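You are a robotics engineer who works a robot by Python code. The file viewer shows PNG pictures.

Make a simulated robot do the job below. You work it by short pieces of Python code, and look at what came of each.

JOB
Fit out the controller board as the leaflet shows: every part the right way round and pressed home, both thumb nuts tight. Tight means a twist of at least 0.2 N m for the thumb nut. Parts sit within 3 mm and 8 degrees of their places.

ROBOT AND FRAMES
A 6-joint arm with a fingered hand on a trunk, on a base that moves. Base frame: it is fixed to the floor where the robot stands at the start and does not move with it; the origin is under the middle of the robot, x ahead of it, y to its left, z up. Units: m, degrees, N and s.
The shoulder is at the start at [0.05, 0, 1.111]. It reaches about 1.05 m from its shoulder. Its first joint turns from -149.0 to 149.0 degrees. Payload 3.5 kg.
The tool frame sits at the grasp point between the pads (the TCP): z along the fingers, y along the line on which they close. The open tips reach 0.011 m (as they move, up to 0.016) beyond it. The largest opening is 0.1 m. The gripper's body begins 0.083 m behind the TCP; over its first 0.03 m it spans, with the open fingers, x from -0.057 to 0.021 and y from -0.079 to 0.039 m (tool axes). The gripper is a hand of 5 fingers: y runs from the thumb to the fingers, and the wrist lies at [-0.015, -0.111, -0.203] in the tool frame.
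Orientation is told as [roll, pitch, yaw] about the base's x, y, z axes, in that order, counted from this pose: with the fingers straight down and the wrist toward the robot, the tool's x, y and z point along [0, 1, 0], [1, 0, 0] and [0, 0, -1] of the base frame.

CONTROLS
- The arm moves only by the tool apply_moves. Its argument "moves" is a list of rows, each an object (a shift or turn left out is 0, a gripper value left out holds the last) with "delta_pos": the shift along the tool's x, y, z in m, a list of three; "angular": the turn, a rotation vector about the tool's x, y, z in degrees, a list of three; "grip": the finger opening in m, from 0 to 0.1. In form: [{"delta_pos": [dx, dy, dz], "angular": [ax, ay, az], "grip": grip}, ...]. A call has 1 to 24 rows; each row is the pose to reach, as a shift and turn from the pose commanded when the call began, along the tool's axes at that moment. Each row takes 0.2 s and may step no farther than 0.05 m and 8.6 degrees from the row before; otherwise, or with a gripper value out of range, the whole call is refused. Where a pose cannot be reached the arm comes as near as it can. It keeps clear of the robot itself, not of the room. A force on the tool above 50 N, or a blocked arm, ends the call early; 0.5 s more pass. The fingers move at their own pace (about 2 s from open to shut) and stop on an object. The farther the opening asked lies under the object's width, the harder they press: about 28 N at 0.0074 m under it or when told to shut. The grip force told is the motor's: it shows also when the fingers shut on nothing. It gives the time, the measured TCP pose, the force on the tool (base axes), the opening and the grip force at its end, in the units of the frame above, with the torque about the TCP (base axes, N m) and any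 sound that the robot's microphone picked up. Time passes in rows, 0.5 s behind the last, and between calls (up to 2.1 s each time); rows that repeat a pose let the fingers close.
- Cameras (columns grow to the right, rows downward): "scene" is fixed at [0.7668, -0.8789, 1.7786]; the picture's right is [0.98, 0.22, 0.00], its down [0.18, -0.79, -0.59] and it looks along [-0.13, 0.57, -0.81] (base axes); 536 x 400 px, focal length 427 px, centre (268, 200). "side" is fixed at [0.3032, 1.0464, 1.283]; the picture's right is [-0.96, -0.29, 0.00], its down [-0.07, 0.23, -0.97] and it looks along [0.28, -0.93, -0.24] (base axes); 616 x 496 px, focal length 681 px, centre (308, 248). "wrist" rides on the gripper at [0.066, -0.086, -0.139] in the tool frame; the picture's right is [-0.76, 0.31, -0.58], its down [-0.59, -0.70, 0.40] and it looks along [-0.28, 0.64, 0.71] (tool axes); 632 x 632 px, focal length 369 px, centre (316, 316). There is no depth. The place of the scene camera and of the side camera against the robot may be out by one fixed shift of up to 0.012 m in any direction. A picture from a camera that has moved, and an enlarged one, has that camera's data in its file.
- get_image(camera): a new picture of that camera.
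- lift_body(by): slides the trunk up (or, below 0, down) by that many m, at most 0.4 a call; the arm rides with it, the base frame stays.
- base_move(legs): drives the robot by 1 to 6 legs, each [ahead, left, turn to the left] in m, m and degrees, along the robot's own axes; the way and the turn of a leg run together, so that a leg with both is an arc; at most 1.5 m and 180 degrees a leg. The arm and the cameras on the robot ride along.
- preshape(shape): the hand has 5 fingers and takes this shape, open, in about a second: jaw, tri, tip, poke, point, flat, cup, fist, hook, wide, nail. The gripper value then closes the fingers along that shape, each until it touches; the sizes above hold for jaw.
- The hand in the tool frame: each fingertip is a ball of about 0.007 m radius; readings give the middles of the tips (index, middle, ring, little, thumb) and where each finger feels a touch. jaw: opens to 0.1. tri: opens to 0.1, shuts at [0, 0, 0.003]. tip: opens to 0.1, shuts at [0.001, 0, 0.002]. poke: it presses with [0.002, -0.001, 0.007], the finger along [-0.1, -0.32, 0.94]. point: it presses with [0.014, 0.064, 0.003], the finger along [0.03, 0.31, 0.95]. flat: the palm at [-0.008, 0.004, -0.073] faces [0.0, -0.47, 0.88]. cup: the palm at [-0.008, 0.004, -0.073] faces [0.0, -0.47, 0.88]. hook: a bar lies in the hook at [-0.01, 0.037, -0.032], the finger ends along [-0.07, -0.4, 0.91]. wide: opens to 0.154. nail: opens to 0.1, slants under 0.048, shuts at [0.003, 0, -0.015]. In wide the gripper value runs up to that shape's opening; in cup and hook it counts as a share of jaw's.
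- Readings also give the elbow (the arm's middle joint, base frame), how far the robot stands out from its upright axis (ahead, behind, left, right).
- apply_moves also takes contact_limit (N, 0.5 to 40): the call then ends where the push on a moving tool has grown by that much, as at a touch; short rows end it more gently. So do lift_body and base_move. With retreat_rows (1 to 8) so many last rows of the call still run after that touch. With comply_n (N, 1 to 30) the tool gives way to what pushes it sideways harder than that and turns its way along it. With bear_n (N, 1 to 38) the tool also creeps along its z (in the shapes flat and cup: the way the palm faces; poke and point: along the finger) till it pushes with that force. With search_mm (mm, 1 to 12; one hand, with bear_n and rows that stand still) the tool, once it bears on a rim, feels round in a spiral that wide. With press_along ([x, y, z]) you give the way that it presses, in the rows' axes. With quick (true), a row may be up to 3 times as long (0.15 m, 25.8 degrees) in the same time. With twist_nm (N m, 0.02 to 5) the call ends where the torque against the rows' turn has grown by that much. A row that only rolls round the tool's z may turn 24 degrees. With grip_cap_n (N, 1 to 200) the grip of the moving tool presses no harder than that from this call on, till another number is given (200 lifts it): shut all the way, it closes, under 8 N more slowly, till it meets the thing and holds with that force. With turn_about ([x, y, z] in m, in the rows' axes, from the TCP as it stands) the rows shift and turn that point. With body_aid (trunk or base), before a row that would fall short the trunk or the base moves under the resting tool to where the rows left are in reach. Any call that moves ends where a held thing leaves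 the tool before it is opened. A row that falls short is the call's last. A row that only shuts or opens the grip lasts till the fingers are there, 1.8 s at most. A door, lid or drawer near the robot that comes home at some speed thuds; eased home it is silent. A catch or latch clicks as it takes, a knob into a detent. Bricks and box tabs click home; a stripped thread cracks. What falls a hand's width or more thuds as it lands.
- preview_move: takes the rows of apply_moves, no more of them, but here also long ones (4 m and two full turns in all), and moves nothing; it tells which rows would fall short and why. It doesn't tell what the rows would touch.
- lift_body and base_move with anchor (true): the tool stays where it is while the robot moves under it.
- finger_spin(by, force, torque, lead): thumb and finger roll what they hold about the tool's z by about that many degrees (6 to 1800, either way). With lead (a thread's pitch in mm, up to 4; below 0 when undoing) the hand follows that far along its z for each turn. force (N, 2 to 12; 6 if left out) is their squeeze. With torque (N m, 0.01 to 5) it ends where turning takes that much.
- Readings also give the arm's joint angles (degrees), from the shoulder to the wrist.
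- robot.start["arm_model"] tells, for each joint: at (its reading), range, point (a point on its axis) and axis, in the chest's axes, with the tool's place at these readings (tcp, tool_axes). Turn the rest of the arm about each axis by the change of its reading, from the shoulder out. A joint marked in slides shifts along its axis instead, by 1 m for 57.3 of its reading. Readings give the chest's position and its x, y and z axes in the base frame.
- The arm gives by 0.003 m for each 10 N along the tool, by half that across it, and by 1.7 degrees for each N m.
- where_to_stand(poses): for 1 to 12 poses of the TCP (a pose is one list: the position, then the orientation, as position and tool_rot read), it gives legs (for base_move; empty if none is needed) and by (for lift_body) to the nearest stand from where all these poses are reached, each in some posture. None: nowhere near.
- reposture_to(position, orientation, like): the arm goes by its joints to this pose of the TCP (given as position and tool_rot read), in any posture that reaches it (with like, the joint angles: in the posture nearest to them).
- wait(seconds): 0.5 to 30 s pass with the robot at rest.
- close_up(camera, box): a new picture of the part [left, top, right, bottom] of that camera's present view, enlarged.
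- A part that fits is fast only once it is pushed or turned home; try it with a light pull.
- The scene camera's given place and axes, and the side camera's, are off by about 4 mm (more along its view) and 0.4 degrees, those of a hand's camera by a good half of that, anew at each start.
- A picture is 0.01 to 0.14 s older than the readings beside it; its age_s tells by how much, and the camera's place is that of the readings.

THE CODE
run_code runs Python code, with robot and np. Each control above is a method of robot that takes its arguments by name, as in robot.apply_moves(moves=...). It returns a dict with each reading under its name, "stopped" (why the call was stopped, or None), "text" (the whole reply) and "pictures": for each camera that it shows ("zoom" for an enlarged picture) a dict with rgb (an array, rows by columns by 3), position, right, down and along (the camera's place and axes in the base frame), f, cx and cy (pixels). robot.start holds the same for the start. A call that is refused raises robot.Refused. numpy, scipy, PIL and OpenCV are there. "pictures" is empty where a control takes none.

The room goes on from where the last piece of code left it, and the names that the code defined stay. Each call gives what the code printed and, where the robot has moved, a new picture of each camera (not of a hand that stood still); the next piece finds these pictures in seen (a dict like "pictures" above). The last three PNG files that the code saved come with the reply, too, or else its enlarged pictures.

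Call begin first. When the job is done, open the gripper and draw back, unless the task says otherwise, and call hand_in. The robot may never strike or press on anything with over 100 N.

Request:
begin()

```text
The code runs in /workdir/runs/start0.
time_s: 0.0
position: [0.3735, -0.6425, 1.1195]
tool_rot: [0.0, -0.2, 0.1]
wrist_force: [-1.0, 0.1, 0.3]
ft_torque: [-0.01, -0.02, 0.05]
width: 0.1
grasp_force: 0.0
shape: jaw
fingertips: [[0.0061, 0.0552, -0.0002], [-0.0119, 0.0572, 0.0038], [-0.0279, 0.0576, -0.001], [-0.0429, 0.0522, -0.0211], [-0.0003, -0.0581, 0.0039]]
joint angles: [72.0, 107.1, 0.0, 13.9, 35.0, -93.3, -65.6]
elbow: [0.233, -0.5669, 1.295]
trunk travel left (down, up): [-0.606, 0.104]
robot x, y, heading: [-0.0031, 0.0028, -0.0]
stands out: [0.444, 0.315, 0.31, 0.707]
chest position: [-0.0022, -0.0004, 1.111]
chest axes: [[1.0, 0.0, 0.0013], [0.0, 1.0, 0.0008], [-0.0013, -0.0008, 1.0]]
at 0 s; pictures: scene, wrist, side
```

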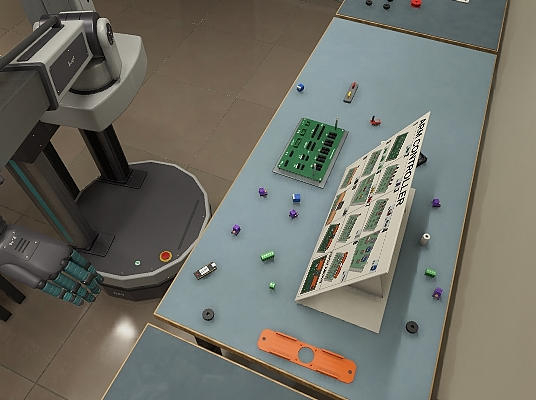

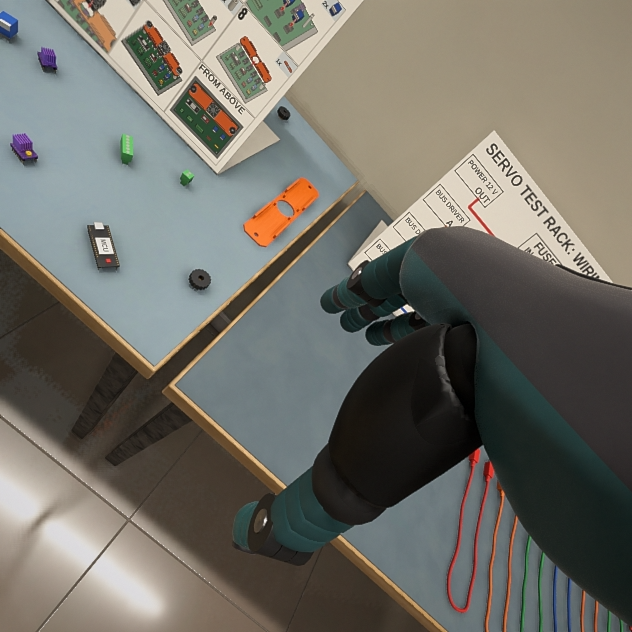

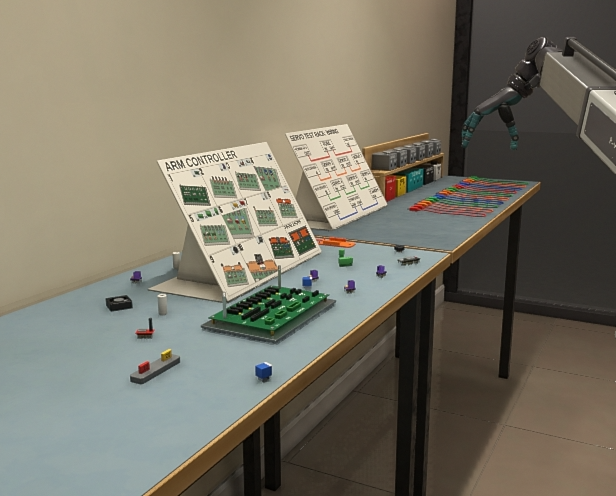

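```python
import os, json
from PIL import Image
print(robot.start.keys())
print(robot.start['arm_model'])
for k,v in robot.start['pictures'].items(): print(k,{a:b for a,b in v.items() if a!='rgb'})
r=robot.close_up(camera='side',box=[150,130,330,310])
print(r['text'])
r=robot.close_up(camera='scene',box=[280,100,460,330])
r=robot.close_up(camera='scene',box=[270,105,360,195])
```

```text
dict_keys(['stopped', 'text', 'time_s', 'position', 'tool_rot', 'wrist_force', 'ft_torque', 'width', 'grasp_force', 'shape', 'fingertips', 'joint angles', 'elbow', 'trunk travel left (down, up)', 'robot x, y, heading', 'stands out', 'chest position', 'chest axes', 'pictures', 'arm_model'])
{'at': [72.01, 107.09, 0.0, 13.89, 34.96, -93.28, -65.59], 'range': [[-147.0, 147.0], [38.0, 138.0], [0.0, 0.0], [0.0, 19.0], [-164.0, 164.0], [-115.0, 115.0], [-172.0, 172.0]], 'point': [[0.0513, 0.0008, -0.1298], [0.0515, 0.0009, 0.0002], [0.1579, -0.3263, 0.1061], [0.2355, -0.5649, 0.1834], [0.2355, -0.5649, 0.1834], [0.2651, -0.6558, 0.2128], [0.3041, -0.6558, 0.1608]], 'axis': [[-0.0013, -0.0008, -1.0], [-0.9511, -0.3089, 0.0015], [0.0, 0.0, 0.0], [0.2956, -0.9089, 0.2942], [0.2956, -0.9089, 0.2942], [-0.7282, -0.4137, -0.5464], [0.6004, -0.0006, -0.7997]], 'slides': [False, False, False, True, False, False, False], 'tcp': [0.3759, -0.641, 0.0096], 'tool_axes': [[0.0, 1.0, -0.0008], [1.0, 0.0, -0.0017], [-0.0017, -0.0008, -1.0]]}
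scene {'position': array([ 0.7668, -0.8789,  1.7786]), 'right': array([0.9758, 0.2185, 0.    ]), 'down': array([ 0.1769, -0.7901, -0.5869]), 'along': array([-0.1282,  0.5727, -0.8097]), 'f': 426.9, 'cx': 268.0, 'cy': 200.0, 'age_s': 0.127}
wrist {'position': array([ 0.2857, -0.5774,  1.2585]), 'right': array([ 0.3072, -0.7566,  0.5773]), 'down': array([-0.7017, -0.5898, -0.3996]), 'along': array([ 0.6428, -0.2823, -0.7122]), 'f': 368.8, 'cx': 316.0, 'cy': 316.0, 'age_s': 0.112}
side {'position': array([0.3032, 1.0464, 1.283 ]), 'right': array([-0.9569, -0.2905,  0.    ]), 'down': array([-0.0704,  0.2318, -0.9702]), 'along': array([ 0.2818, -0.9284, -0.2423]), 'f': 681.4, 'cx': 308.0, 'cy': 248.0, 'age_s': 0.115}
2.76 times; it has an f, cx and cy of its own
at 0 s; pictures: 002_zoom.png, 003_zoom.png, 004_zoom.png
```

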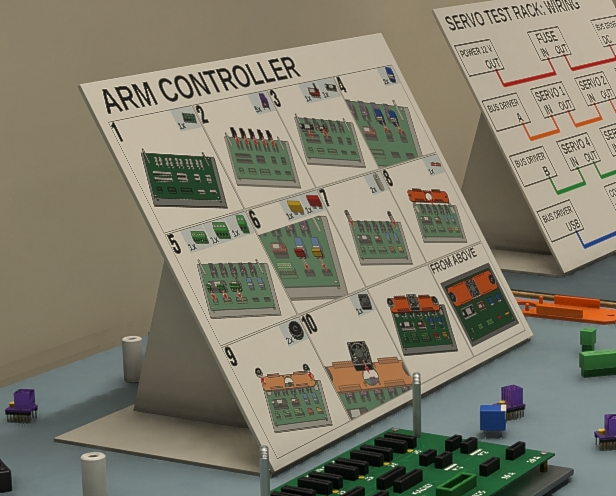

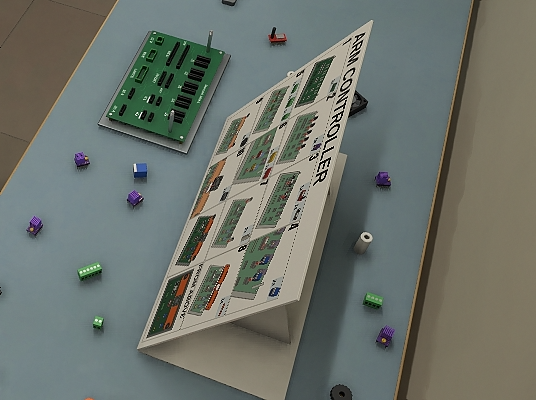

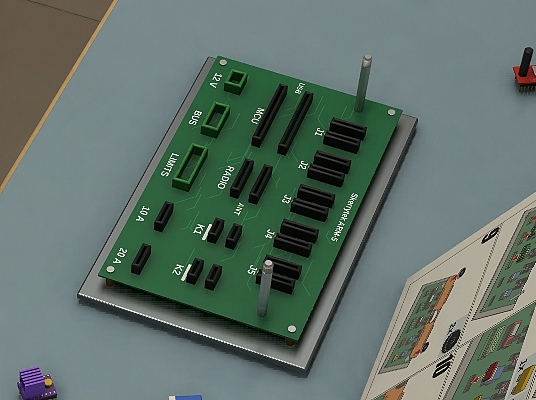

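```python
def save(im,name,scale=1):
    im=Image.fromarray(np.asarray(im).astype(np.uint8))
    if scale!=1: im=im.resize((int(im.width*scale),int(im.height*scale)),Image.LANCZOS)
    im.save(name)
def zoom(cam,box):
    return robot.close_up(camera=cam,box=[float(b) for b in box])['pictures']['zoom']
z1=zoom('side',[175,150,280,235]); z2=zoom('side',[195,205,300,290]); z3=zoom('side',[230,180,335,265])
```

```text
at 0 s; pictures: 005_zoom.png, 006_zoom.png, 007_zoom.png
```

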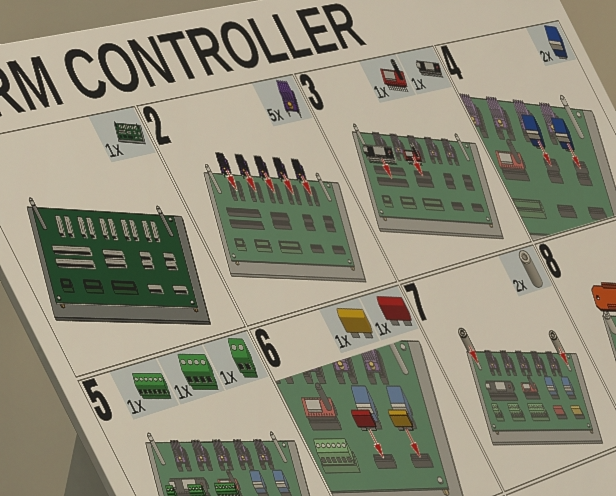

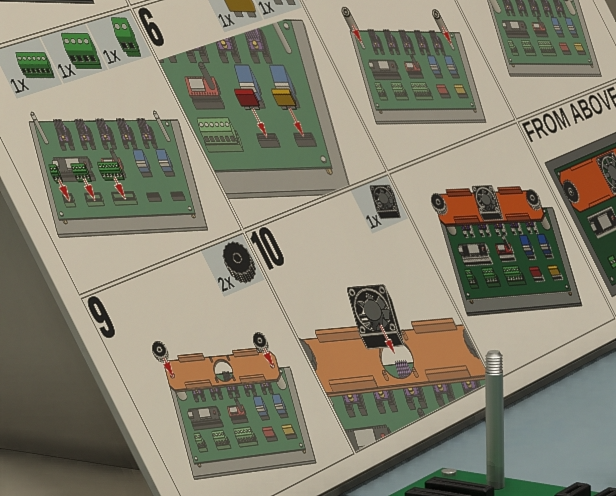

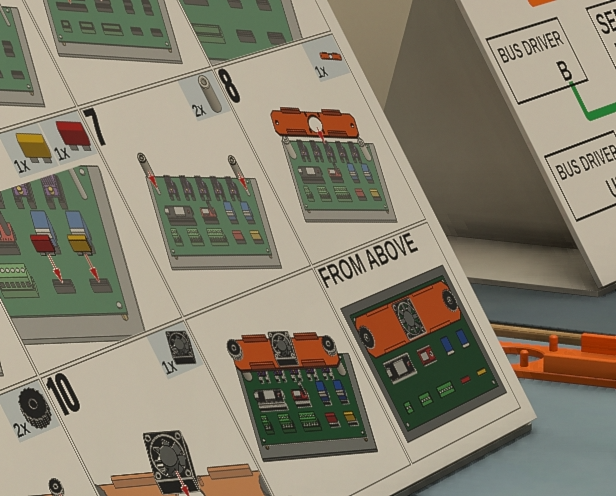

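```python
from scipy.spatial.transform import Rotation as Rot
import cv2, time
np.set_printoptions(precision=4,suppress=True,linewidth=150)
def ray(c,u,v):
    d=c['along']+c['right']*(u-c['cx'])/c['f']+c['down']*(v-c['cy'])/c['f']
    return np.array(c['position']),d/np.linalg.norm(d)
def tri(*obs):
    A=np.zeros((3,3));b=np.zeros(3);L=[]
    for c,u,v in obs:
        o,d=ray(c,u,v);M=np.eye(3)-np.outer(d,d);A+=M;b+=M@o;L.append((o,M))
    p=np.linalg.solve(A,b)
    return p,np.array([np.linalg.norm(M@(p-o)) for o,M in L])
def onz(c,u,v,z):
    o,d=ray(c,u,v);return o+d*(z-o[2])/d[2]
def proj(c,P):
    q=np.asarray(P)-c['position'];z=q@c['along']
    return np.stack([c['cx']+c['f']*(q@c['right'])/z,c['cy']+c['f']*(q@c['down'])/z],-1)
S0=robot.start['pictures']
sc,sd,wr=S0['scene'],S0['side'],S0['wrist']
print('table corner',tri((sc,154,313),(wr,150,374),(sd,450,253)))
print('leaflet BR',tri((sc,295,301),(wr,219,171),(sd,322,254)))
print('leaflet TL',tri((sc,429,111),(sd,158,160)))
print('leaflet TR',tri((sc,399,273),(sd,266,142)))
print('nut',tri((sc,208,314),(wr,200,279),(sd,399,247)))
print('relay',tri((sc,300,87),(sd,263,369)))
print('stud',tri((sc,336,119),(sd,224,294)))
print('stud',tri((sc,314,163),(sd,280,266)))
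for k in ['position','tool_rot']: print(robot.start[k])
```

```text
table corner (array([ 0.4392, -0.5906,  0.8666]), array([0.0042, 0.004 , 0.0027]))
leaflet BR (array([ 0.7407, -0.4966,  0.8703]), array([0.0025, 0.0033, 0.0053]))
leaflet TL (array([ 0.955 , -0.1116,  1.133 ]), array([0.0027, 0.0027]))
leaflet TR (array([ 0.8988, -0.5272,  1.1347]), array([0.0109, 0.0109]))
nut (array([ 0.5617, -0.5709,  0.879 ]), array([0.0021, 0.0015, 0.0015]))
relay (array([0.6255, 0.2111, 0.8842]), array([0.0022, 0.0022]))
stud (array([0.7578, 0.0404, 0.9302]), array([0.0014, 0.0014]))
stud (array([ 0.7218, -0.1402,  0.934 ]), array([0.0024, 0.0024]))
[0.3735, -0.6425, 1.1195]
[0.0, -0.2, 0.1]
at 0 s; pictures: none, as the robot has not moved
```

```python
ZT=0.866
for n,(u,v,h) in dict(d1=(263,191,.01),d2=(293,214,.01),d3=(236,230,.01),d4=(436,203,.01),d5=(438,293,.01),r1=(300,87,.01),r2=(296,198,.01),mcu=(205,270,.01),radio=(375,121,.01),t6=(267,257,.01),t2=(272,286,.01),t4=(430,272,.01),fuse=(350,92,.01),sp1=(425,239,.015),br=(307,356,.005),n1=(208,314,.01),n2=(411,327,.01),fan=(421,158,.01),
  tc1=(154,313,0),tc2=(335,16,0),tc3=(497,53,0),tc4=(432,399,0),lf=(379,333,0),lf2=(295,301,0)).items():
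    print(n,onz(sc,u,v,ZT+h))
z=zoom('scene',[170,170,330,330]); z=zoom('scene',[330,180,490,400]); z=zoom('scene',[280,60,450,190])
```

```text
d1 [ 0.6045 -0.2146  0.876 ]
d2 [ 0.6957 -0.2696  0.876 ]
d3 [ 0.5664 -0.3477  0.876 ]
d4 [ 1.0519 -0.1545  0.876 ]
d5 [ 1.0546 -0.4095  0.876 ]
r1 [0.6263 0.2222 0.876 ]
r2 [ 0.6941 -0.2181  0.876 ]
mcu [ 0.5245 -0.4695  0.876 ]
radio [0.8745 0.1171 0.876 ]
t6 [ 0.6582 -0.4046  0.876 ]
t2 [ 0.6857 -0.4747  0.876 ]
t4 [ 1.0369 -0.36    0.876 ]
fuse [0.7866 0.233  0.876 ]
sp1 [ 1.0234 -0.275   0.881 ]
br [ 0.7895 -0.6096  0.871 ]
n1 [ 0.5631 -0.5698  0.876 ]
n2 [ 0.9972 -0.5022  0.876 ]
fan [ 1.0118 -0.0042  0.876 ]
tc1 [ 0.4434 -0.5903  0.866 ]
tc2 [0.6827 0.6743 0.866 ]
tc3 [1.269  0.5659 0.866 ]
tc4 [ 1.0441 -0.636   0.866 ]
lf [ 0.9329 -0.5264  0.866 ]
lf2 [ 0.7431 -0.4945  0.866 ]
at 0 s; pictures: 008_zoom.png, 009_zoom.png, 010_zoom.png
```

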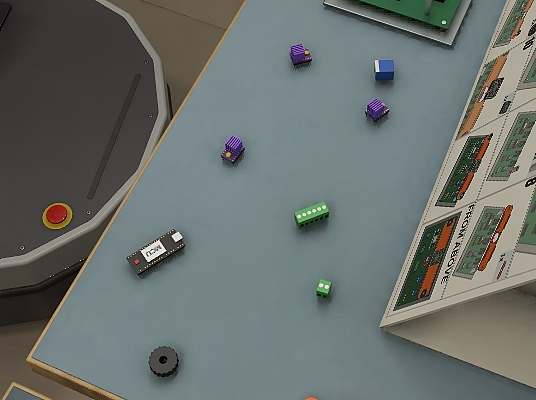

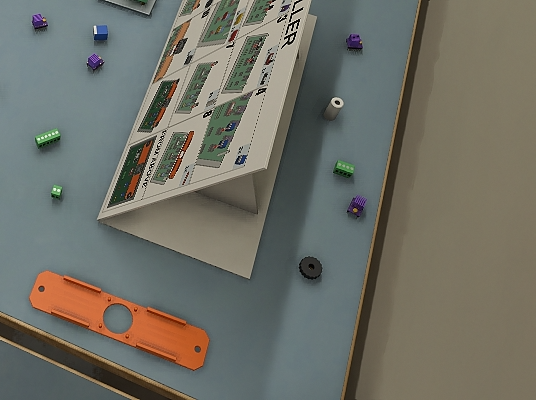

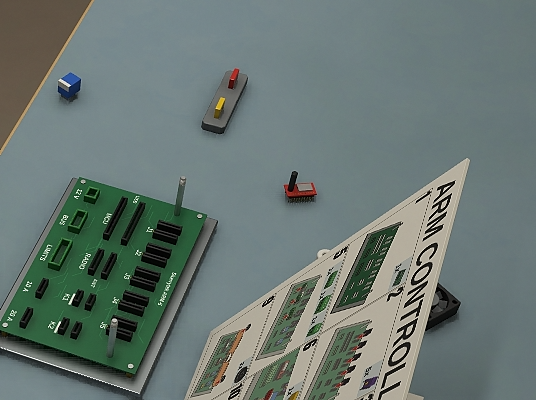

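```python
R0=np.array([[0,1,0],[1,0,0],[0,0,-1]],float).T
def Rrpy(rpy): return Rot.from_euler('xyz',rpy,degrees=True).as_matrix()@R0
def rpyR(R): return Rot.from_matrix(R@R0.T).as_euler('xyz',degrees=True)
def Ryaw(y): return Rrpy([0,0,y])
ST=dict(robot.start)
LOG=[]
def upd(r):
    global ST
    ST=dict(r); LOG.append({k:v for k,v in r.items() if k!='pictures'}); return r
def cur(): return np.array(ST['position'],float),Rrpy(ST['tool_rot'])
def brief(r=None):
    r=r or ST
    print('t',r.get('time_s'),'p',r['position'],'rot',r['tool_rot'],'F',r['wrist_force'],'T',r['ft_torque'],'w',r['width'],'gf',r['grasp_force'],'stop',r['stopped'])
def rows_to(p0,Rc,p1,R1,step=0.04,astep=7.0,nmin=1):
    dp=Rc.T@(np.asarray(p1)-p0); rv=Rot.from_matrix(Rc.T@R1).as_rotvec(degrees=True)
    n=max(nmin,int(np.ceil(np.linalg.norm(dp)/step)),int(np.ceil(np.linalg.norm(rv)/astep)))
    return [dict(delta_pos=[float(x) for x in dp*(i+1)/n],angular=[float(x) for x in rv*(i+1)/n]) for i in range(n)]
def goto(p,R=None,grip=None,step=0.04,astep=7.0,quiet=True,**kw):
    for it in range(12):
        p0,Rc=cur()
        if R is None: R=Rc
        rows=rows_to(p0,Rc,p,R,step,astep)
        last=len(rows)<=24; rows=rows[:24]
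        if grip is not None:
            for q in rows: q['grip']=float(grip)
        r=upd(robot.apply_moves(moves=rows,**kw))
        if r['stopped']: print('STOP',r['stopped']); brief(); return r
        if last: break
    e=np.linalg.norm(cur()[0]-p)
    if e>0.004: print('goto err',e); print(r['text'])
    if not quiet: brief()
    return r
def pv(p,R):
    p0,Rc=cur()
    r=robot.preview_move(moves=rows_to(p0,Rc,p,R,0.3,30)); return r['text']
print(pv([0.62,-0.30,1.07],Rrpy([0,-10,0])))
r=goto([0.55,-0.42,1.11],Rrpy([0,-5,0]))
r=goto([0.62,-0.32,1.05],Rrpy([0,-12,0]));print(r['text'])
```

```text
every row is in reach
fingertips at the last pose, as now bent (base frame): [[0.675, -0.294, 1.08], [0.678, -0.311, 1.076], [0.677, -0.328, 1.08], [0.67, -0.343, 1.1], [0.564, -0.3, 1.058]]
goto err 0.005360037313302971
time_s: 4.1
position: [0.6154, -0.3191, 1.0474]
tool_rot: [0.2, -12.1, 0.2]
wrist_force: [0.0, 0.0, 0.8]
ft_torque: [-0.01, -0.02, -0.02]
width: 0.1
grasp_force: 0.2
shape: jaw
fingertips: [[0.0061, 0.0552, -0.0002], [-0.0119, 0.0572, 0.0038], [-0.0279, 0.0576, -0.001], [-0.0429, 0.0522, -0.0211], [-0.0003, -0.0581, 0.0039]]
joint angles: [38.8, 101.8, 0.0, 3.8, 31.8, -64.0, -43.1]
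elbow: [0.3906, -0.2738, 1.2012]
joints allow a turn about the tool's z of: [150.0, -90.0]
trunk travel left (down, up): [-0.606, 0.104]
robot x, y, heading: [-0.0031, 0.0028, -0.0]
stands out: [0.682, 0.315, 0.31, 0.387]
chest position: [-0.0023, -0.0001, 1.1109]
chest axes: [[1.0, -0.0001, 0.0009], [0.0001, 1.0, 0.0], [-0.0009, 0.0, 1.0]]
time_s: 4.1
position: [0.6154, -0.3191, 1.0474]
tool_rot: [0.2, -12.1, 0.2]
wrist_force: [0.0, 0.0, 0.8]
ft_torque: [-0.01, -0.02, -0.02]
width: 0.1
grasp_force: 0.2
shape: jaw
fingertips: [[0.0061, 0.0552, -0.0002], [-0.0119, 0.0572, 0.0038], [-0.0279, 0.0576, -0.001], [-0.0429, 0.0522, -0.0211], [-0.0003, -0.0581, 0.0039]]
joint angles: [38.8, 101.8, 0.0, 3.8, 31.8, -64.0, -43.1]
elbow: [0.3906, -0.2738, 1.2012]
joints allow a turn about the tool's z of: [150.0, -90.0]
trunk travel left (down, up): [-0.606, 0.104]
robot x, y, heading: [-0.0031, 0.0028, -0.0]
stands out: [0.682, 0.315, 0.31, 0.387]
chest position: [-0.0023, -0.0001, 1.1109]
chest axes: [[1.0, -0.0001, 0.0009], [0.0001, 1.0, 0.0], [-0.0009, 0.0, 1.0]]
at 4 s; pictures: scene, wrist, side
```

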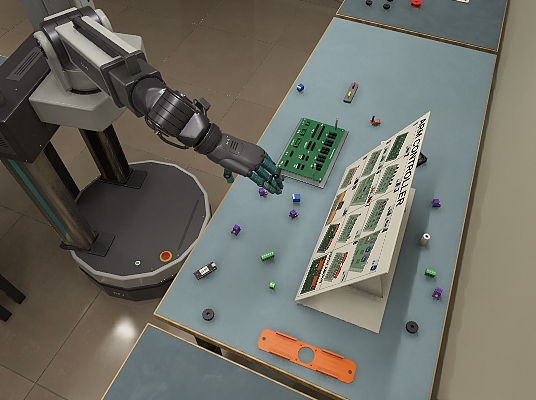

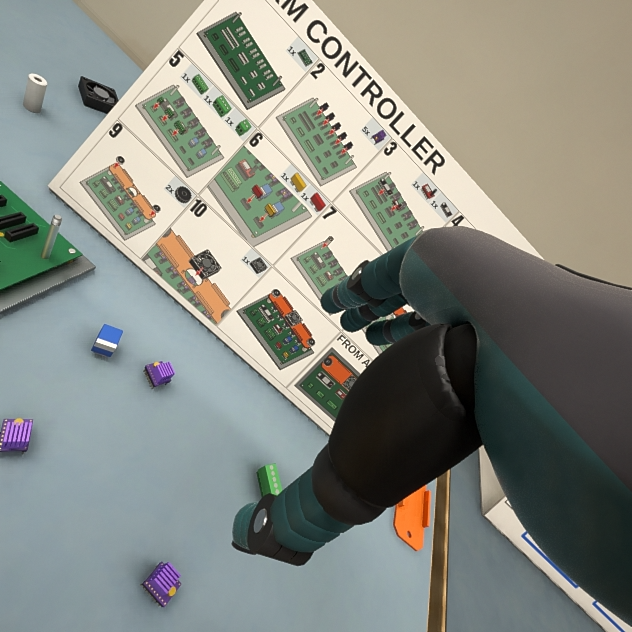

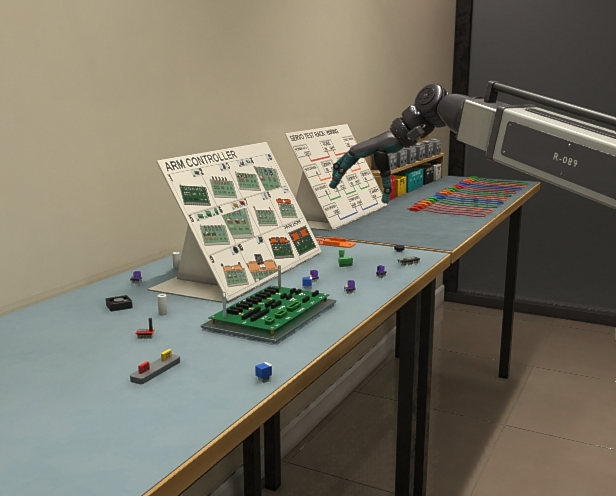

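```python
r=upd(robot.wait(seconds=0.5));brief()
W1=robot.get_image(camera='wrist')['pictures']['wrist']
BR=np.array([0.7407,-0.4966,0.8703]);TL=np.array([0.955,-0.1116,1.133])
BL=onz(W1,50,187,0.8703);print(BL)
ex=(BR-BL);Lw=np.linalg.norm(ex);ex/=Lw
ey=(BL-TL);print(ey@ex);ey-=ex*(ey@ex);Lh=np.linalg.norm(ey);ey/=Lh
print(Lw,Lh,ex,ey)
TLc=BL-ey*Lh
def rect(cam,O,ex,ey,w,h,res,c=None,zoomit=True):
    # rectified view of plane patch; O top-left
    if c is None: c=robot.get_image(camera=cam)['pictures'][cam]
    if zoomit:
        P=np.array([O,O+ex*w,O+ey*h,O+ex*w+ey*h]);uv=proj(c,P)
        lo=uv.min(0)-2;hi=uv.max(0)+2
        H,Wd=c['rgb'].shape[:2]
        lo=np.maximum(lo,0);hi=np.minimum(hi,[Wd,H])
        c=zoom(cam,[lo[0],lo[1],hi[0],hi[1]])
    nx,ny=int(w/res),int(h/res)
    X,Y=np.meshgrid((np.arange(nx)+.5)*res,(np.arange(ny)+.5)*res)
    P=O+X[...,None]*ex+Y[...,None]*ey
    uv=(proj(c,P)-0.5).astype(np.float32)
    return cv2.remap(np.ascontiguousarray(c['rgb']),uv[...,0],uv[...,1],cv2.INTER_CUBIC)
im=rect('wrist',TLc,ex,ey,Lw,Lh,0.0004,c=W1)
save(im,'a.png')
```

```text
t 4.6 p [0.6152, -0.3193, 1.0477] rot [0.3, -12.1, 0.2] F [-0.4, -0.2, -0.4] T [0.04, -0.01, 0.0] w 0.1 gf 0.0 stop None
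[ 0.8087 -0.0864  0.8703]
-0.0009770916974568829
0.41582745322407916 0.30176142487274743 [-0.1635 -0.9866  0.    ] [-0.4855  0.0804 -0.8706]
at 5 s; pictures: scene, wrist, side, a.png
```

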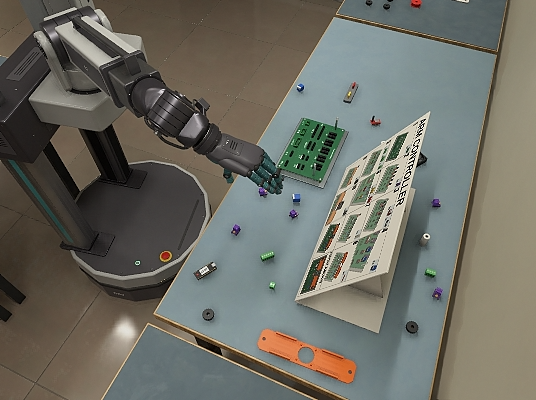

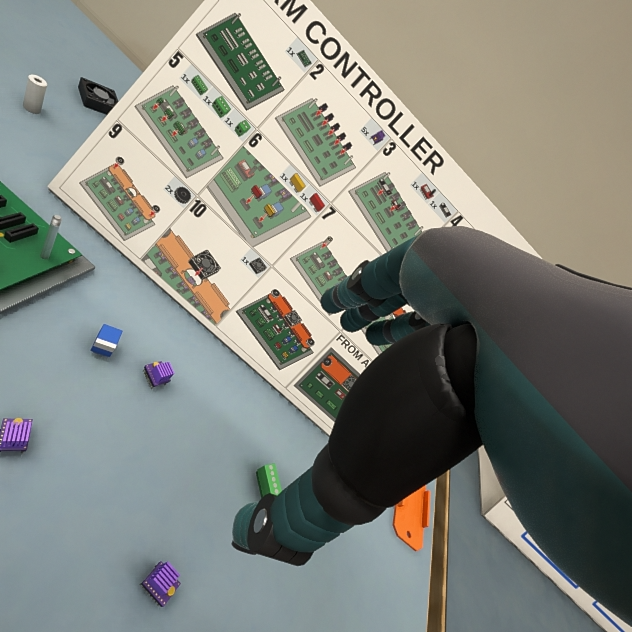

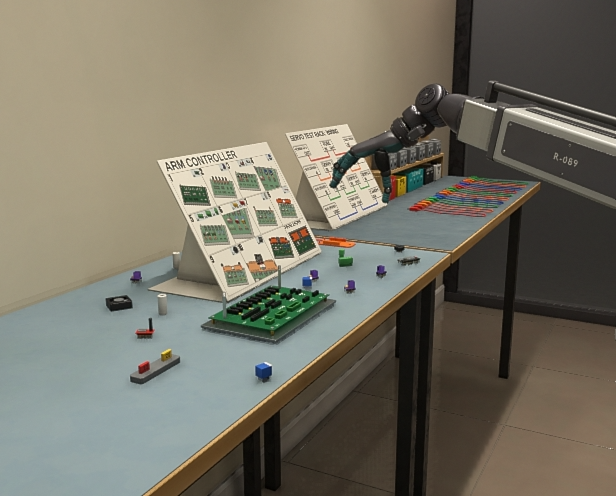

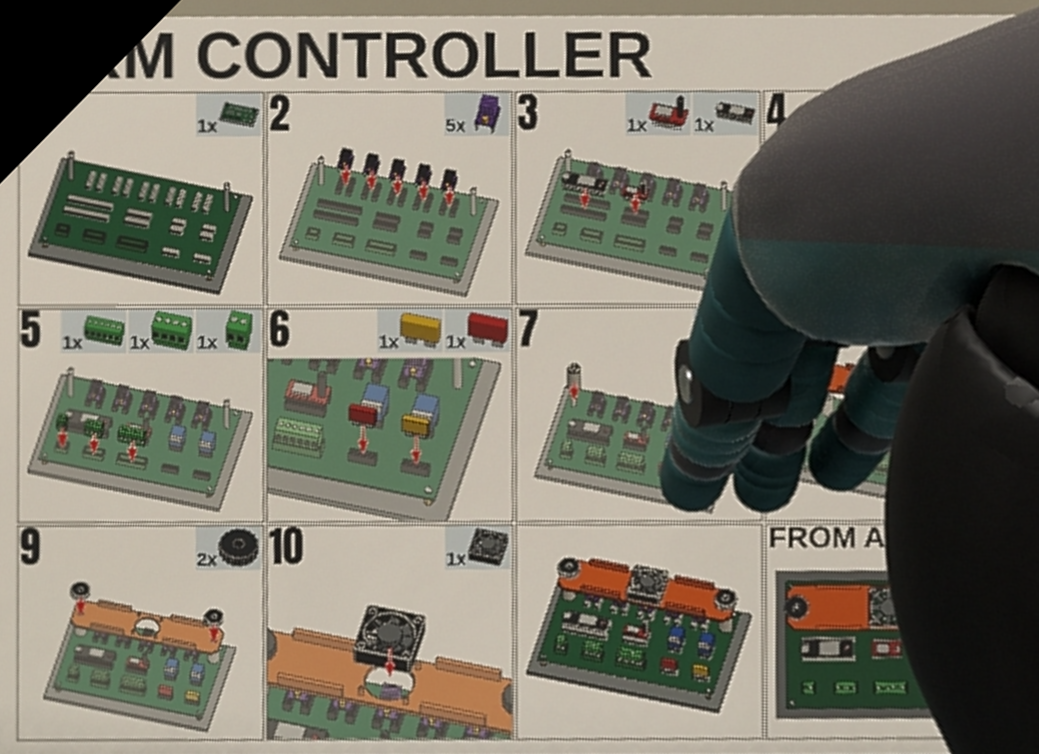

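```python
def panel(i,cam='wrist',res=0.00014):
    r_,c_=divmod(i-1,4)
    O=TLc+ex*(0.0065+0.0995*c_)+ey*(0.036+0.0865*r_)
    return rect(cam,O,ex,ey,0.1,0.087,res)
save(np.hstack([panel(2),panel(3)]),'a.png')
save(np.hstack([panel(5),panel(6)]),'b.png')
save(np.hstack([panel(10),panel(11)]),'c.png')
```

```text
at 5 s; pictures: a.png, b.png, c.png
```

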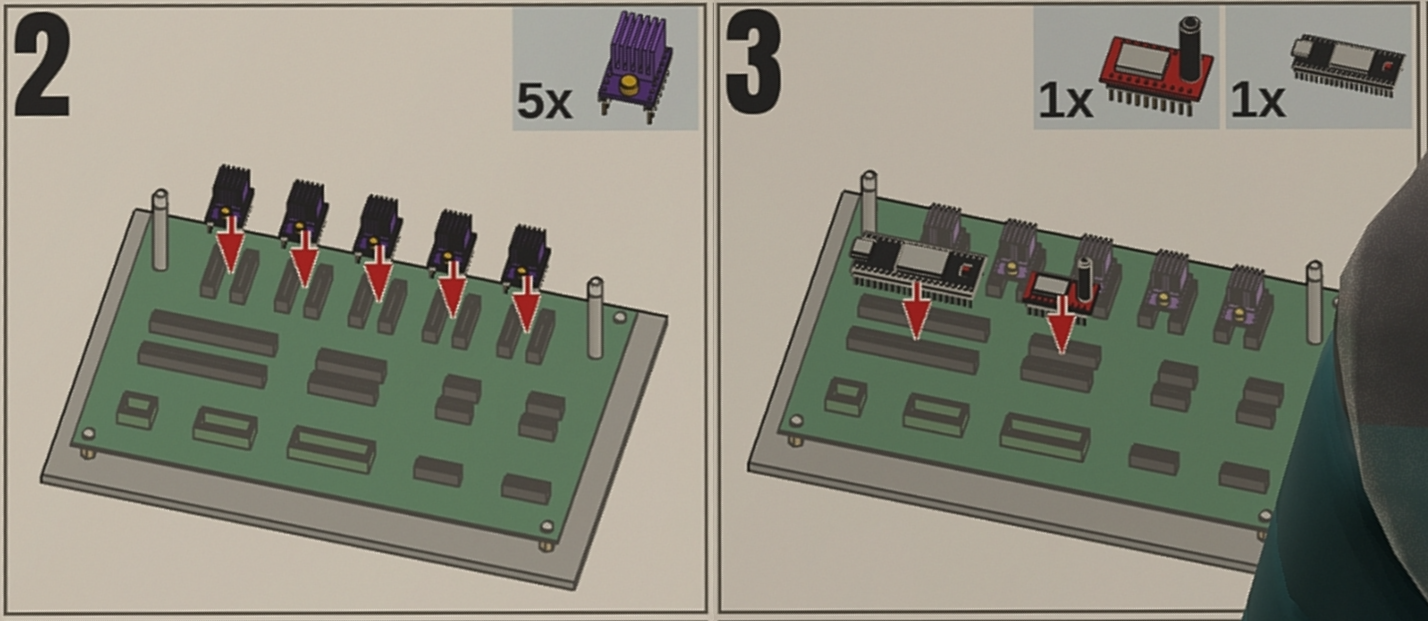

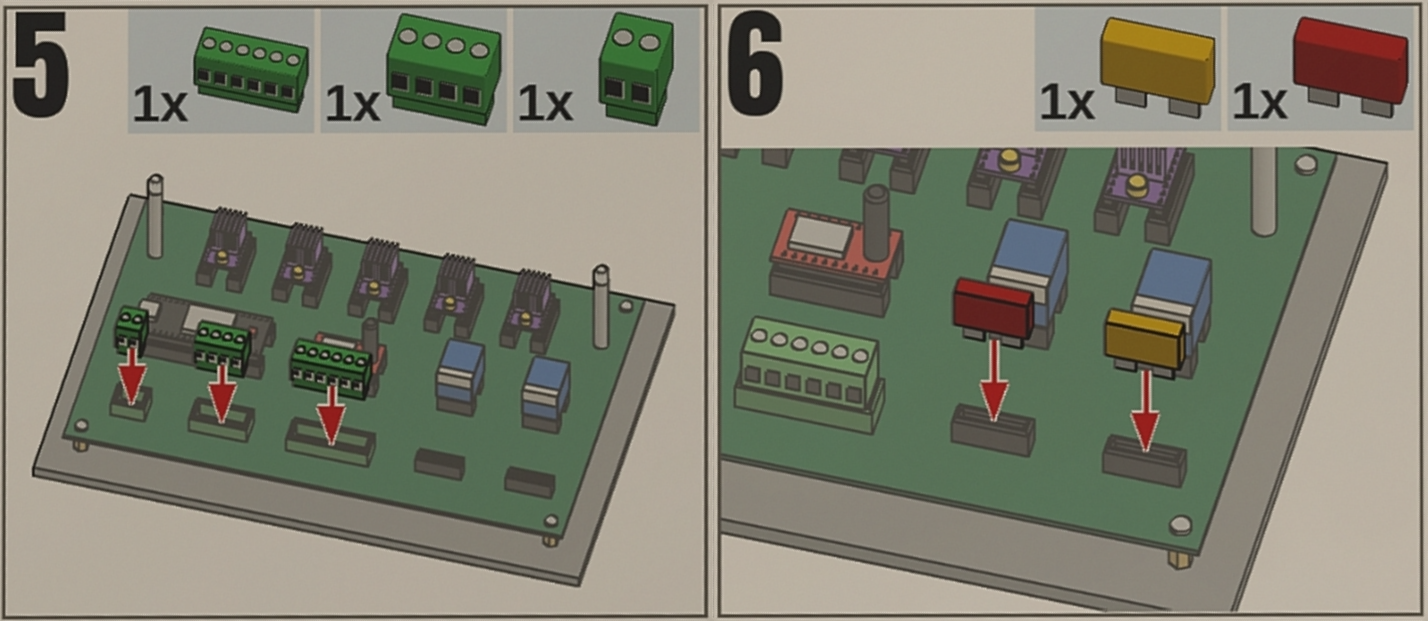

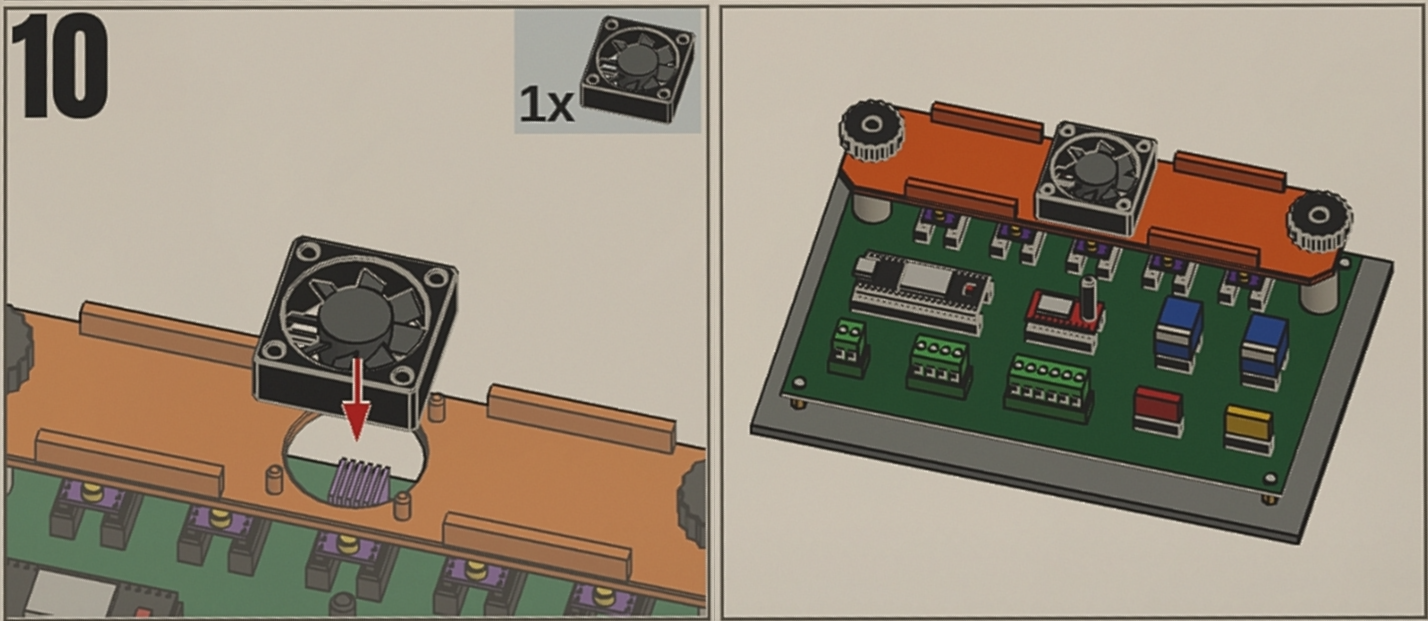

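```python
for l in LOG: brief(l)
p0,Rc=cur()
r=goto([0.60,-0.48,1.07],Rrpy([0,-14,0]),quiet=False)
r=upd(robot.wait(seconds=0.5));brief()
save(np.hstack([panel(4),panel(12)]),'a.png')
save(np.hstack([panel(7),panel(8)]),'b.png')
save(np.hstack([panel(9),panel(3)]),'c.png')
```

```text
t 2.9 p [0.5519, -0.4201, 1.113] rot [-0.1, -4.9, -0.3] F [0.5, -0.3, 0.3] T [-0.02, -0.03, 0.0] w 0.1 gf 0.0 stop None
t 4.1 p [0.6154, -0.3191, 1.0474] rot [0.2, -12.1, 0.2] F [0.0, 0.0, 0.8] T [-0.01, -0.02, -0.02] w 0.1 gf 0.2 stop None
t 4.6 p [0.6152, -0.3193, 1.0477] rot [0.3, -12.1, 0.2] F [-0.4, -0.2, -0.4] T [0.04, -0.01, 0.0] w 0.1 gf 0.0 stop None
goto err 0.0053609700614720545
time_s: 6.0
position: [0.6052, -0.4789, 1.0707]
tool_rot: [0.1, -13.8, -0.1]
wrist_force: [-0.4, 0.0, -0.3]
ft_torque: [0.0, 0.03, 0.01]
width: 0.1
grasp_force: 0.1
shape: jaw
fingertips: [[0.0061, 0.0552, -0.0002], [-0.0119, 0.0572, 0.0038], [-0.0279, 0.0576, -0.001], [-0.0429, 0.0522, -0.0211], [-0.0003, -0.0581, 0.0039]]
joint angles: [51.1, 101.6, 0.0, 9.6, 40.1, -69.6, -54.4]
elbow: [0.3893, -0.417, 1.2236]
joints allow a turn about the tool's z of: [160.0, -80.0]
trunk travel left (down, up): [-0.606, 0.104]
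robot x, y, heading: [-0.0031, 0.0028, -0.0]
stands out: [0.669, 0.315, 0.31, 0.546]
chest position: [-0.0023, -0.0005, 1.1109]
chest axes: [[1.0, 0.0001, 0.0009], [-0.0001, 1.0, 0.0005], [-0.0009, -0.0005, 1.0]]
t 6.0 p [0.6052, -0.4789, 1.0707] rot [0.1, -13.8, -0.1] F [-0.4, 0.0, -0.3] T [0.0, 0.03, 0.01] w 0.1 gf 0.1 stop None
t 6.5 p [0.6048, -0.4788, 1.0707] rot [0.0, -13.8, -0.1] F [-0.5, 0.6, 0.9] T [0.01, -0.01, 0.03] w 0.1 gf 0.1 stop None
at 6 s; pictures: scene, wrist, side, a.png, b.png, c.png
```

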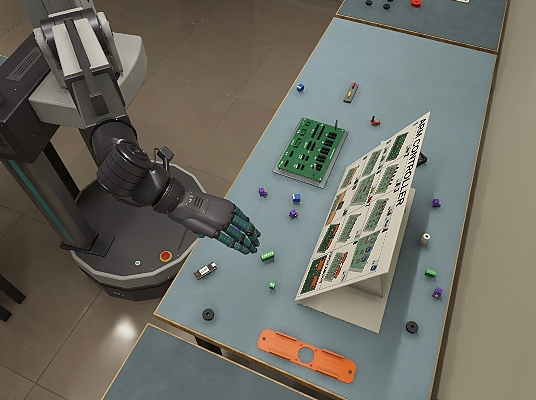

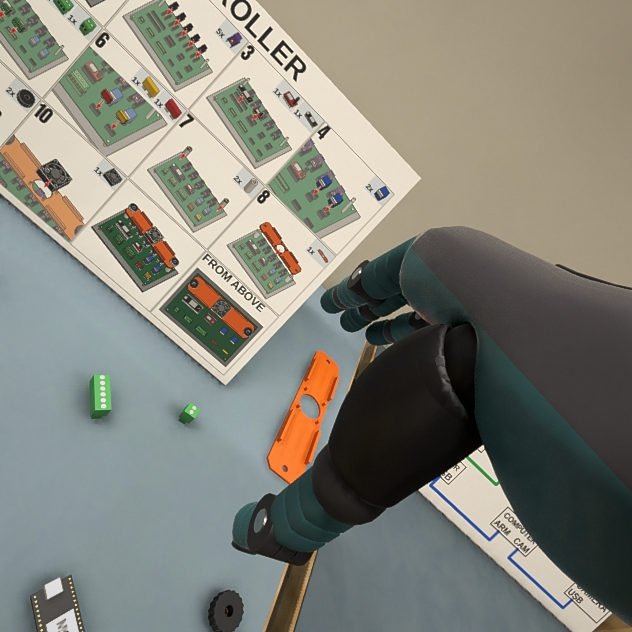

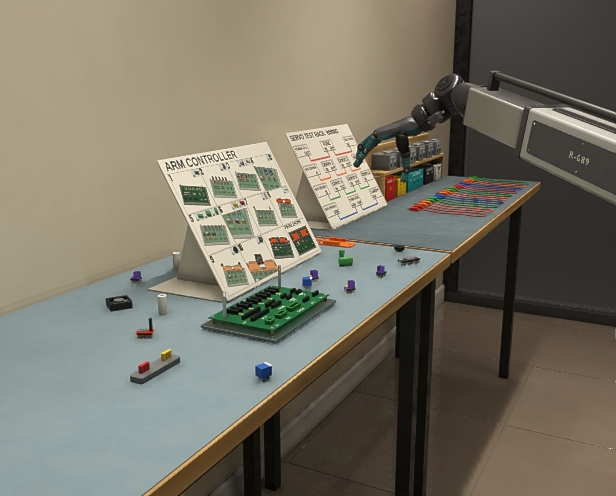

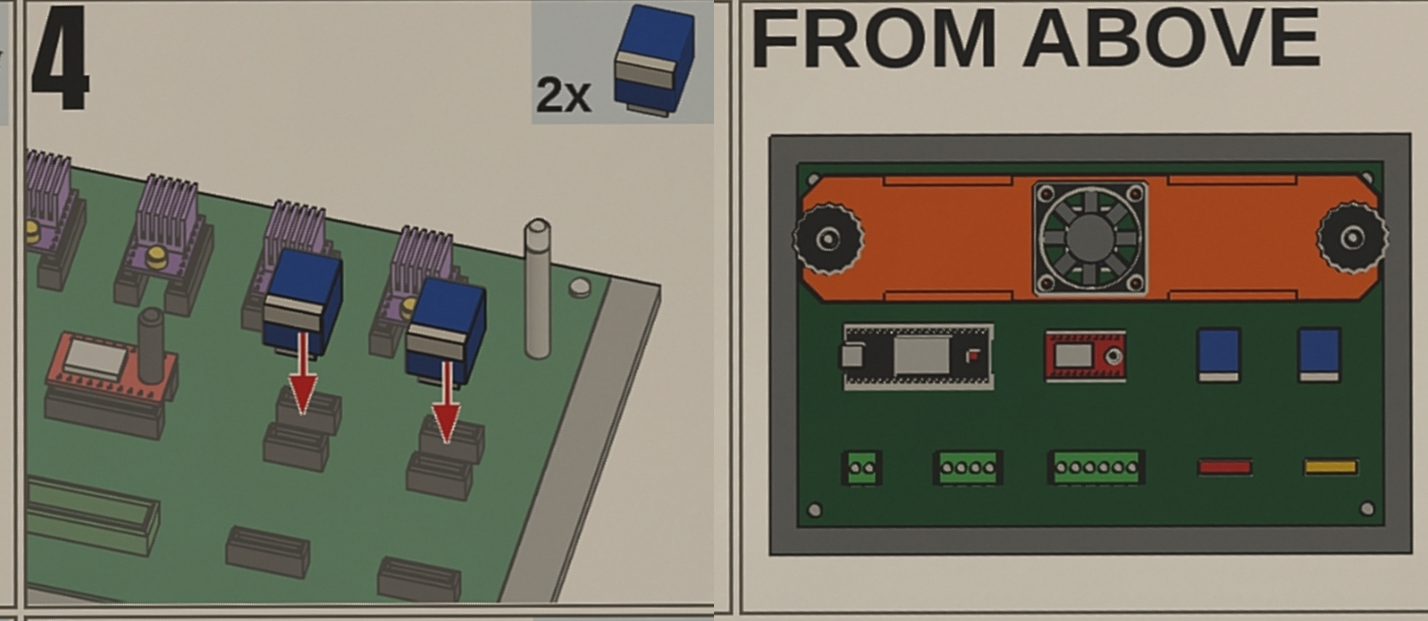

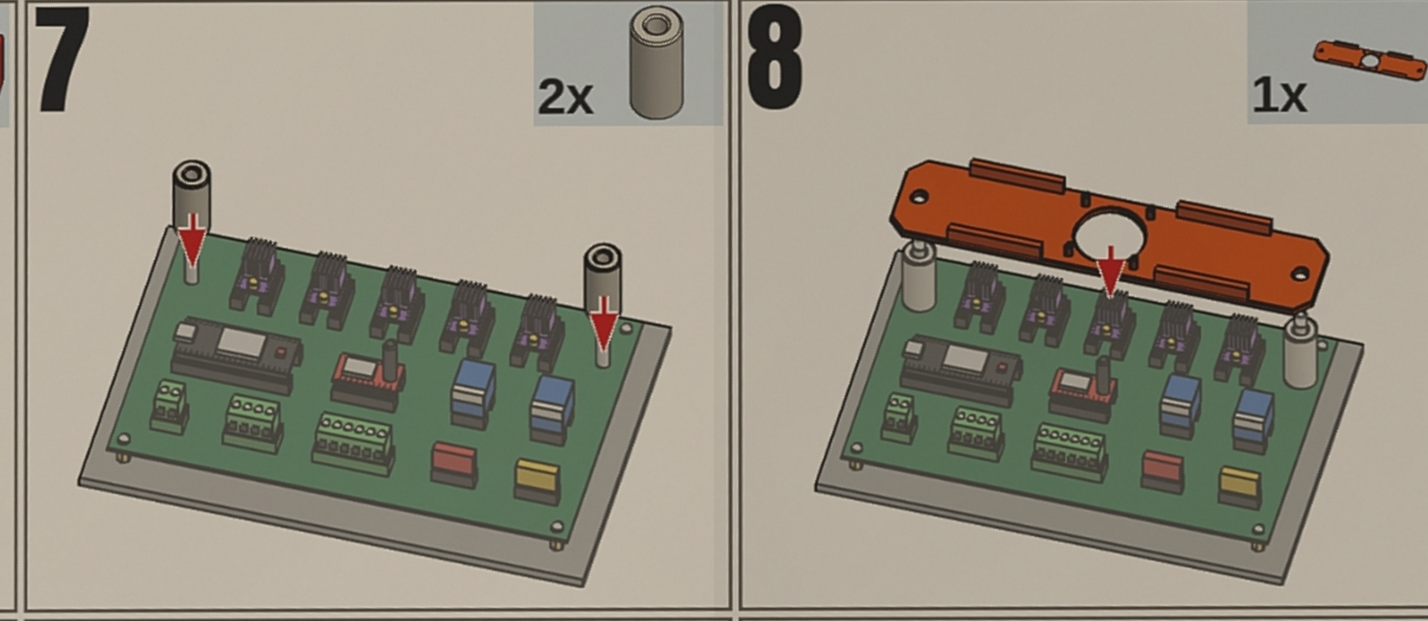

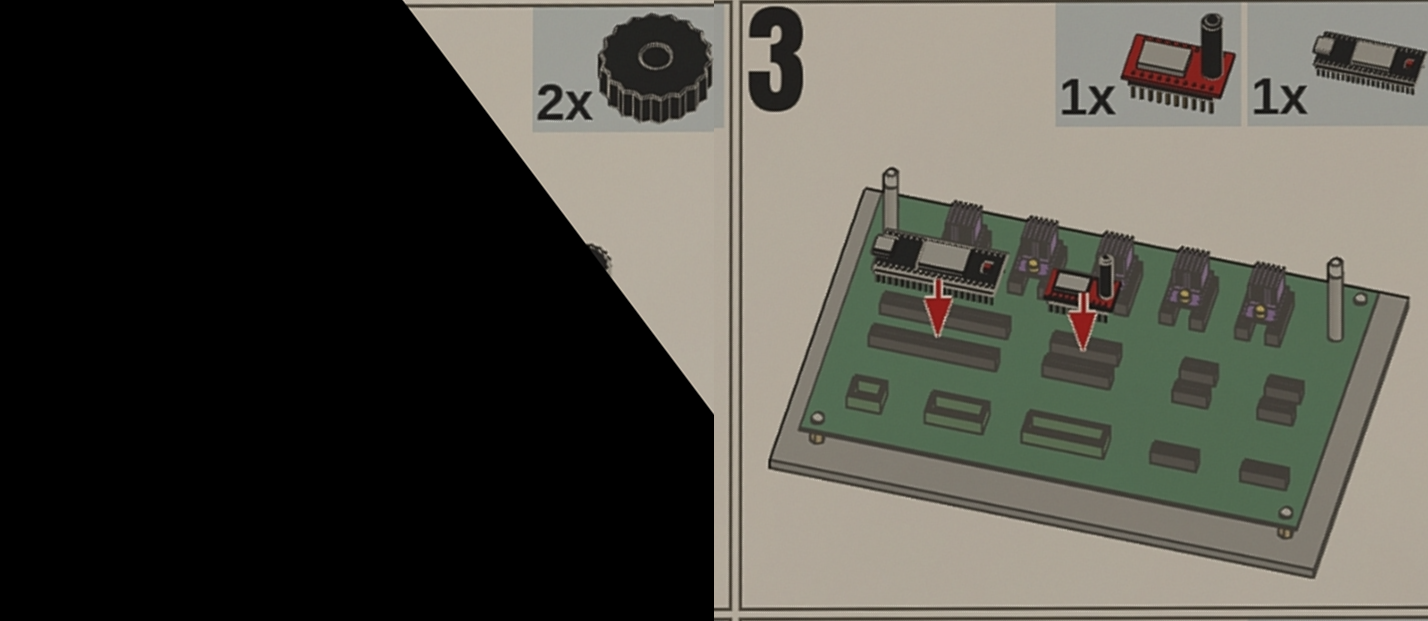

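```python
r=goto([0.62,-0.25,1.05],Ryaw(0),quiet=False)
r=goto([0.69,-0.06,1.0],Ryaw(-10),quiet=False)
r=upd(robot.preshape(shape='tip'));print(r['text'])
for d in [[0,0.002,0],[0,0.002,0],[0,-0.002,0],[0,-0.002,0],[0.002,0,0],[0.002,0,0],[-0.002,0,0],[-0.002,0,0],[0,0,0.002],[0,0,0.002],[0,0,-0.002],[0,0,-0.002],[0,0,0],[0,0,0]]:
    p0,Rc=cur()
    r=upd(robot.apply_moves(moves=[dict(delta_pos=d)]))
    print(d,Rc.T@(cur()[0]-p0)*1000,r['position'],r['tool_rot'],r['joint angles'])
```

```text
t 8.2 p [0.6187, -0.2504, 1.0497] rot [0.0, -0.2, -0.1] F [0.2, 0.1, -0.1] T [0.01, 0.03, 0.0] w 0.1 gf 0.1 stop None
t 10.6 p [0.6868, -0.059, 0.9993] rot [-0.3, 0.0, -9.7] F [-0.3, -0.4, 0.0] T [0.03, 0.0, 0.02] w 0.1 gf 0.1 stop None
time_s: 11.5
position: [0.6867, -0.0591, 0.9994]
tool_rot: [-0.4, 0.0, -9.7]
wrist_force: [-0.3, 0.0, 0.0]
ft_torque: [0.04, -0.01, -0.02]
width: 0.0999
grasp_force: 0.0
shape: tip
fingertips: [[0.0013, 0.0553, -0.0003], [-0.0087, -0.0109, -0.0296], [-0.0241, -0.0153, -0.0355], [-0.0354, -0.0144, -0.0415], [-0.0003, -0.0581, 0.0039]]
joint angles: [6.0, 99.7, 0.0, 3.3, -2.8, -62.9, 4.2]
elbow: [0.4773, -0.0459, 1.1843]
trunk travel left (down, up): [-0.606, 0.104]
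robot x, y, heading: [-0.0031, 0.0028, -0.0]
stands out: [0.752, 0.315, 0.31, 0.31]
chest position: [0.0, -0.0, 1.1104]
chest axes: [[1.0, 0.0, 0.0007], [0.0, 1.0, -0.0005], [-0.0007, 0.0005, 1.0]]
[0, 0.002, 0] [-0.6959  3.669  -0.5952] [0.6902, -0.0604, 1.0] [-0.4, 0.0, -9.7] [6.1, 99.7, 0.0, 3.4, -2.7, -62.9, 4.1]
[0, 0.002, 0] [-1.2366  2.241   0.5086] [0.6922, -0.062, 0.9995] [-0.4, 0.0, -9.7] [6.2, 99.7, 0.0, 3.6, -2.7, -62.8, 4.0]
[0, -0.002, 0] [ 0.4684 -2.0076 -0.0033] [0.6903, -0.0612, 0.9995] [-0.4, 0.0, -9.7] [6.2, 99.7, 0.0, 3.5, -2.7, -62.9, 4.0]
[0, -0.002, 0] [-1.1582 -2.642   0.5081] [0.6875, -0.0619, 0.999] [-0.4, 0.0, -9.7] [6.2, 99.6, 0.0, 3.2, -2.7, -62.8, 4.0]
[0.002, 0, 0] [ 2.8603  0.1197 -0.12  ] [0.6881, -0.0591, 0.9991] [-0.4, 0.0, -9.7] [6.0, 99.6, 0.0, 3.3, -2.8, -62.8, 4.2]
[0.002, 0, 0] [2.7735 1.9613 0.4806] [0.6905, -0.0567, 0.9986] [-0.4, 0.0, -9.7] [5.6, 99.6, 0.0, 3.4, -3.1, -62.8, 4.6]
[-0.002, 0, 0] [-1.9912 -0.9781  0.3139] [0.6892, -0.0585, 0.9983] [-0.3, 0.0, -9.7] [5.8, 99.6, 0.0, 3.3, -2.9, -62.7, 4.4]
[-0.002, 0, 0] [-1.9062  1.3395 -0.89  ] [0.6902, -0.0606, 0.9992] [-0.3, 0.0, -9.7] [6.1, 99.6, 0.0, 3.3, -2.7, -62.8, 4.1]
[0, 0, 0.002] [-1.3427 -2.0001  2.6071] [0.688, -0.0616, 0.9966] [-0.3, 0.0, -9.7] [6.1, 99.4, 0.0, 3.3, -2.7, -62.5, 4.0]
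[0, 0, 0.002] [0.412  0.5409 2.8979] [0.6886, -0.0613, 0.9937] [-0.3, 0.0, -9.7] [6.1, 99.2, 0.0, 3.3, -2.7, -62.3, 4.1]
[0, 0, -0.002] [ 0.662   0.3918 -2.6035] [0.6891, -0.0607, 0.9963] [-0.4, 0.0, -9.7] [6.2, 99.4, 0.0, 3.3, -2.7, -62.6, 4.0]
[0, 0, -0.002] [ 0.442  -0.8897 -2.1031] [0.6883, -0.0601, 0.9984] [-0.4, 0.0, -9.7] [6.1, 99.6, 0.0, 3.4, -2.7, -62.8, 4.1]
[0, 0, 0] [-0.3645 -0.3437 -0.1975] [0.6879, -0.0604, 0.9986] [-0.4, 0.0, -9.7] [6.1, 99.6, 0.0, 3.3, -2.7, -62.8, 4.1]
[0, 0, 0] [ 0.0168  0.0986 -0.0001] [0.688, -0.0604, 0.9986] [-0.4, 0.0, -9.7] [6.1, 99.6, 0.0, 3.3, -2.7, -62.8, 4.1]
at 19 s; pictures: scene, wrist, side
```

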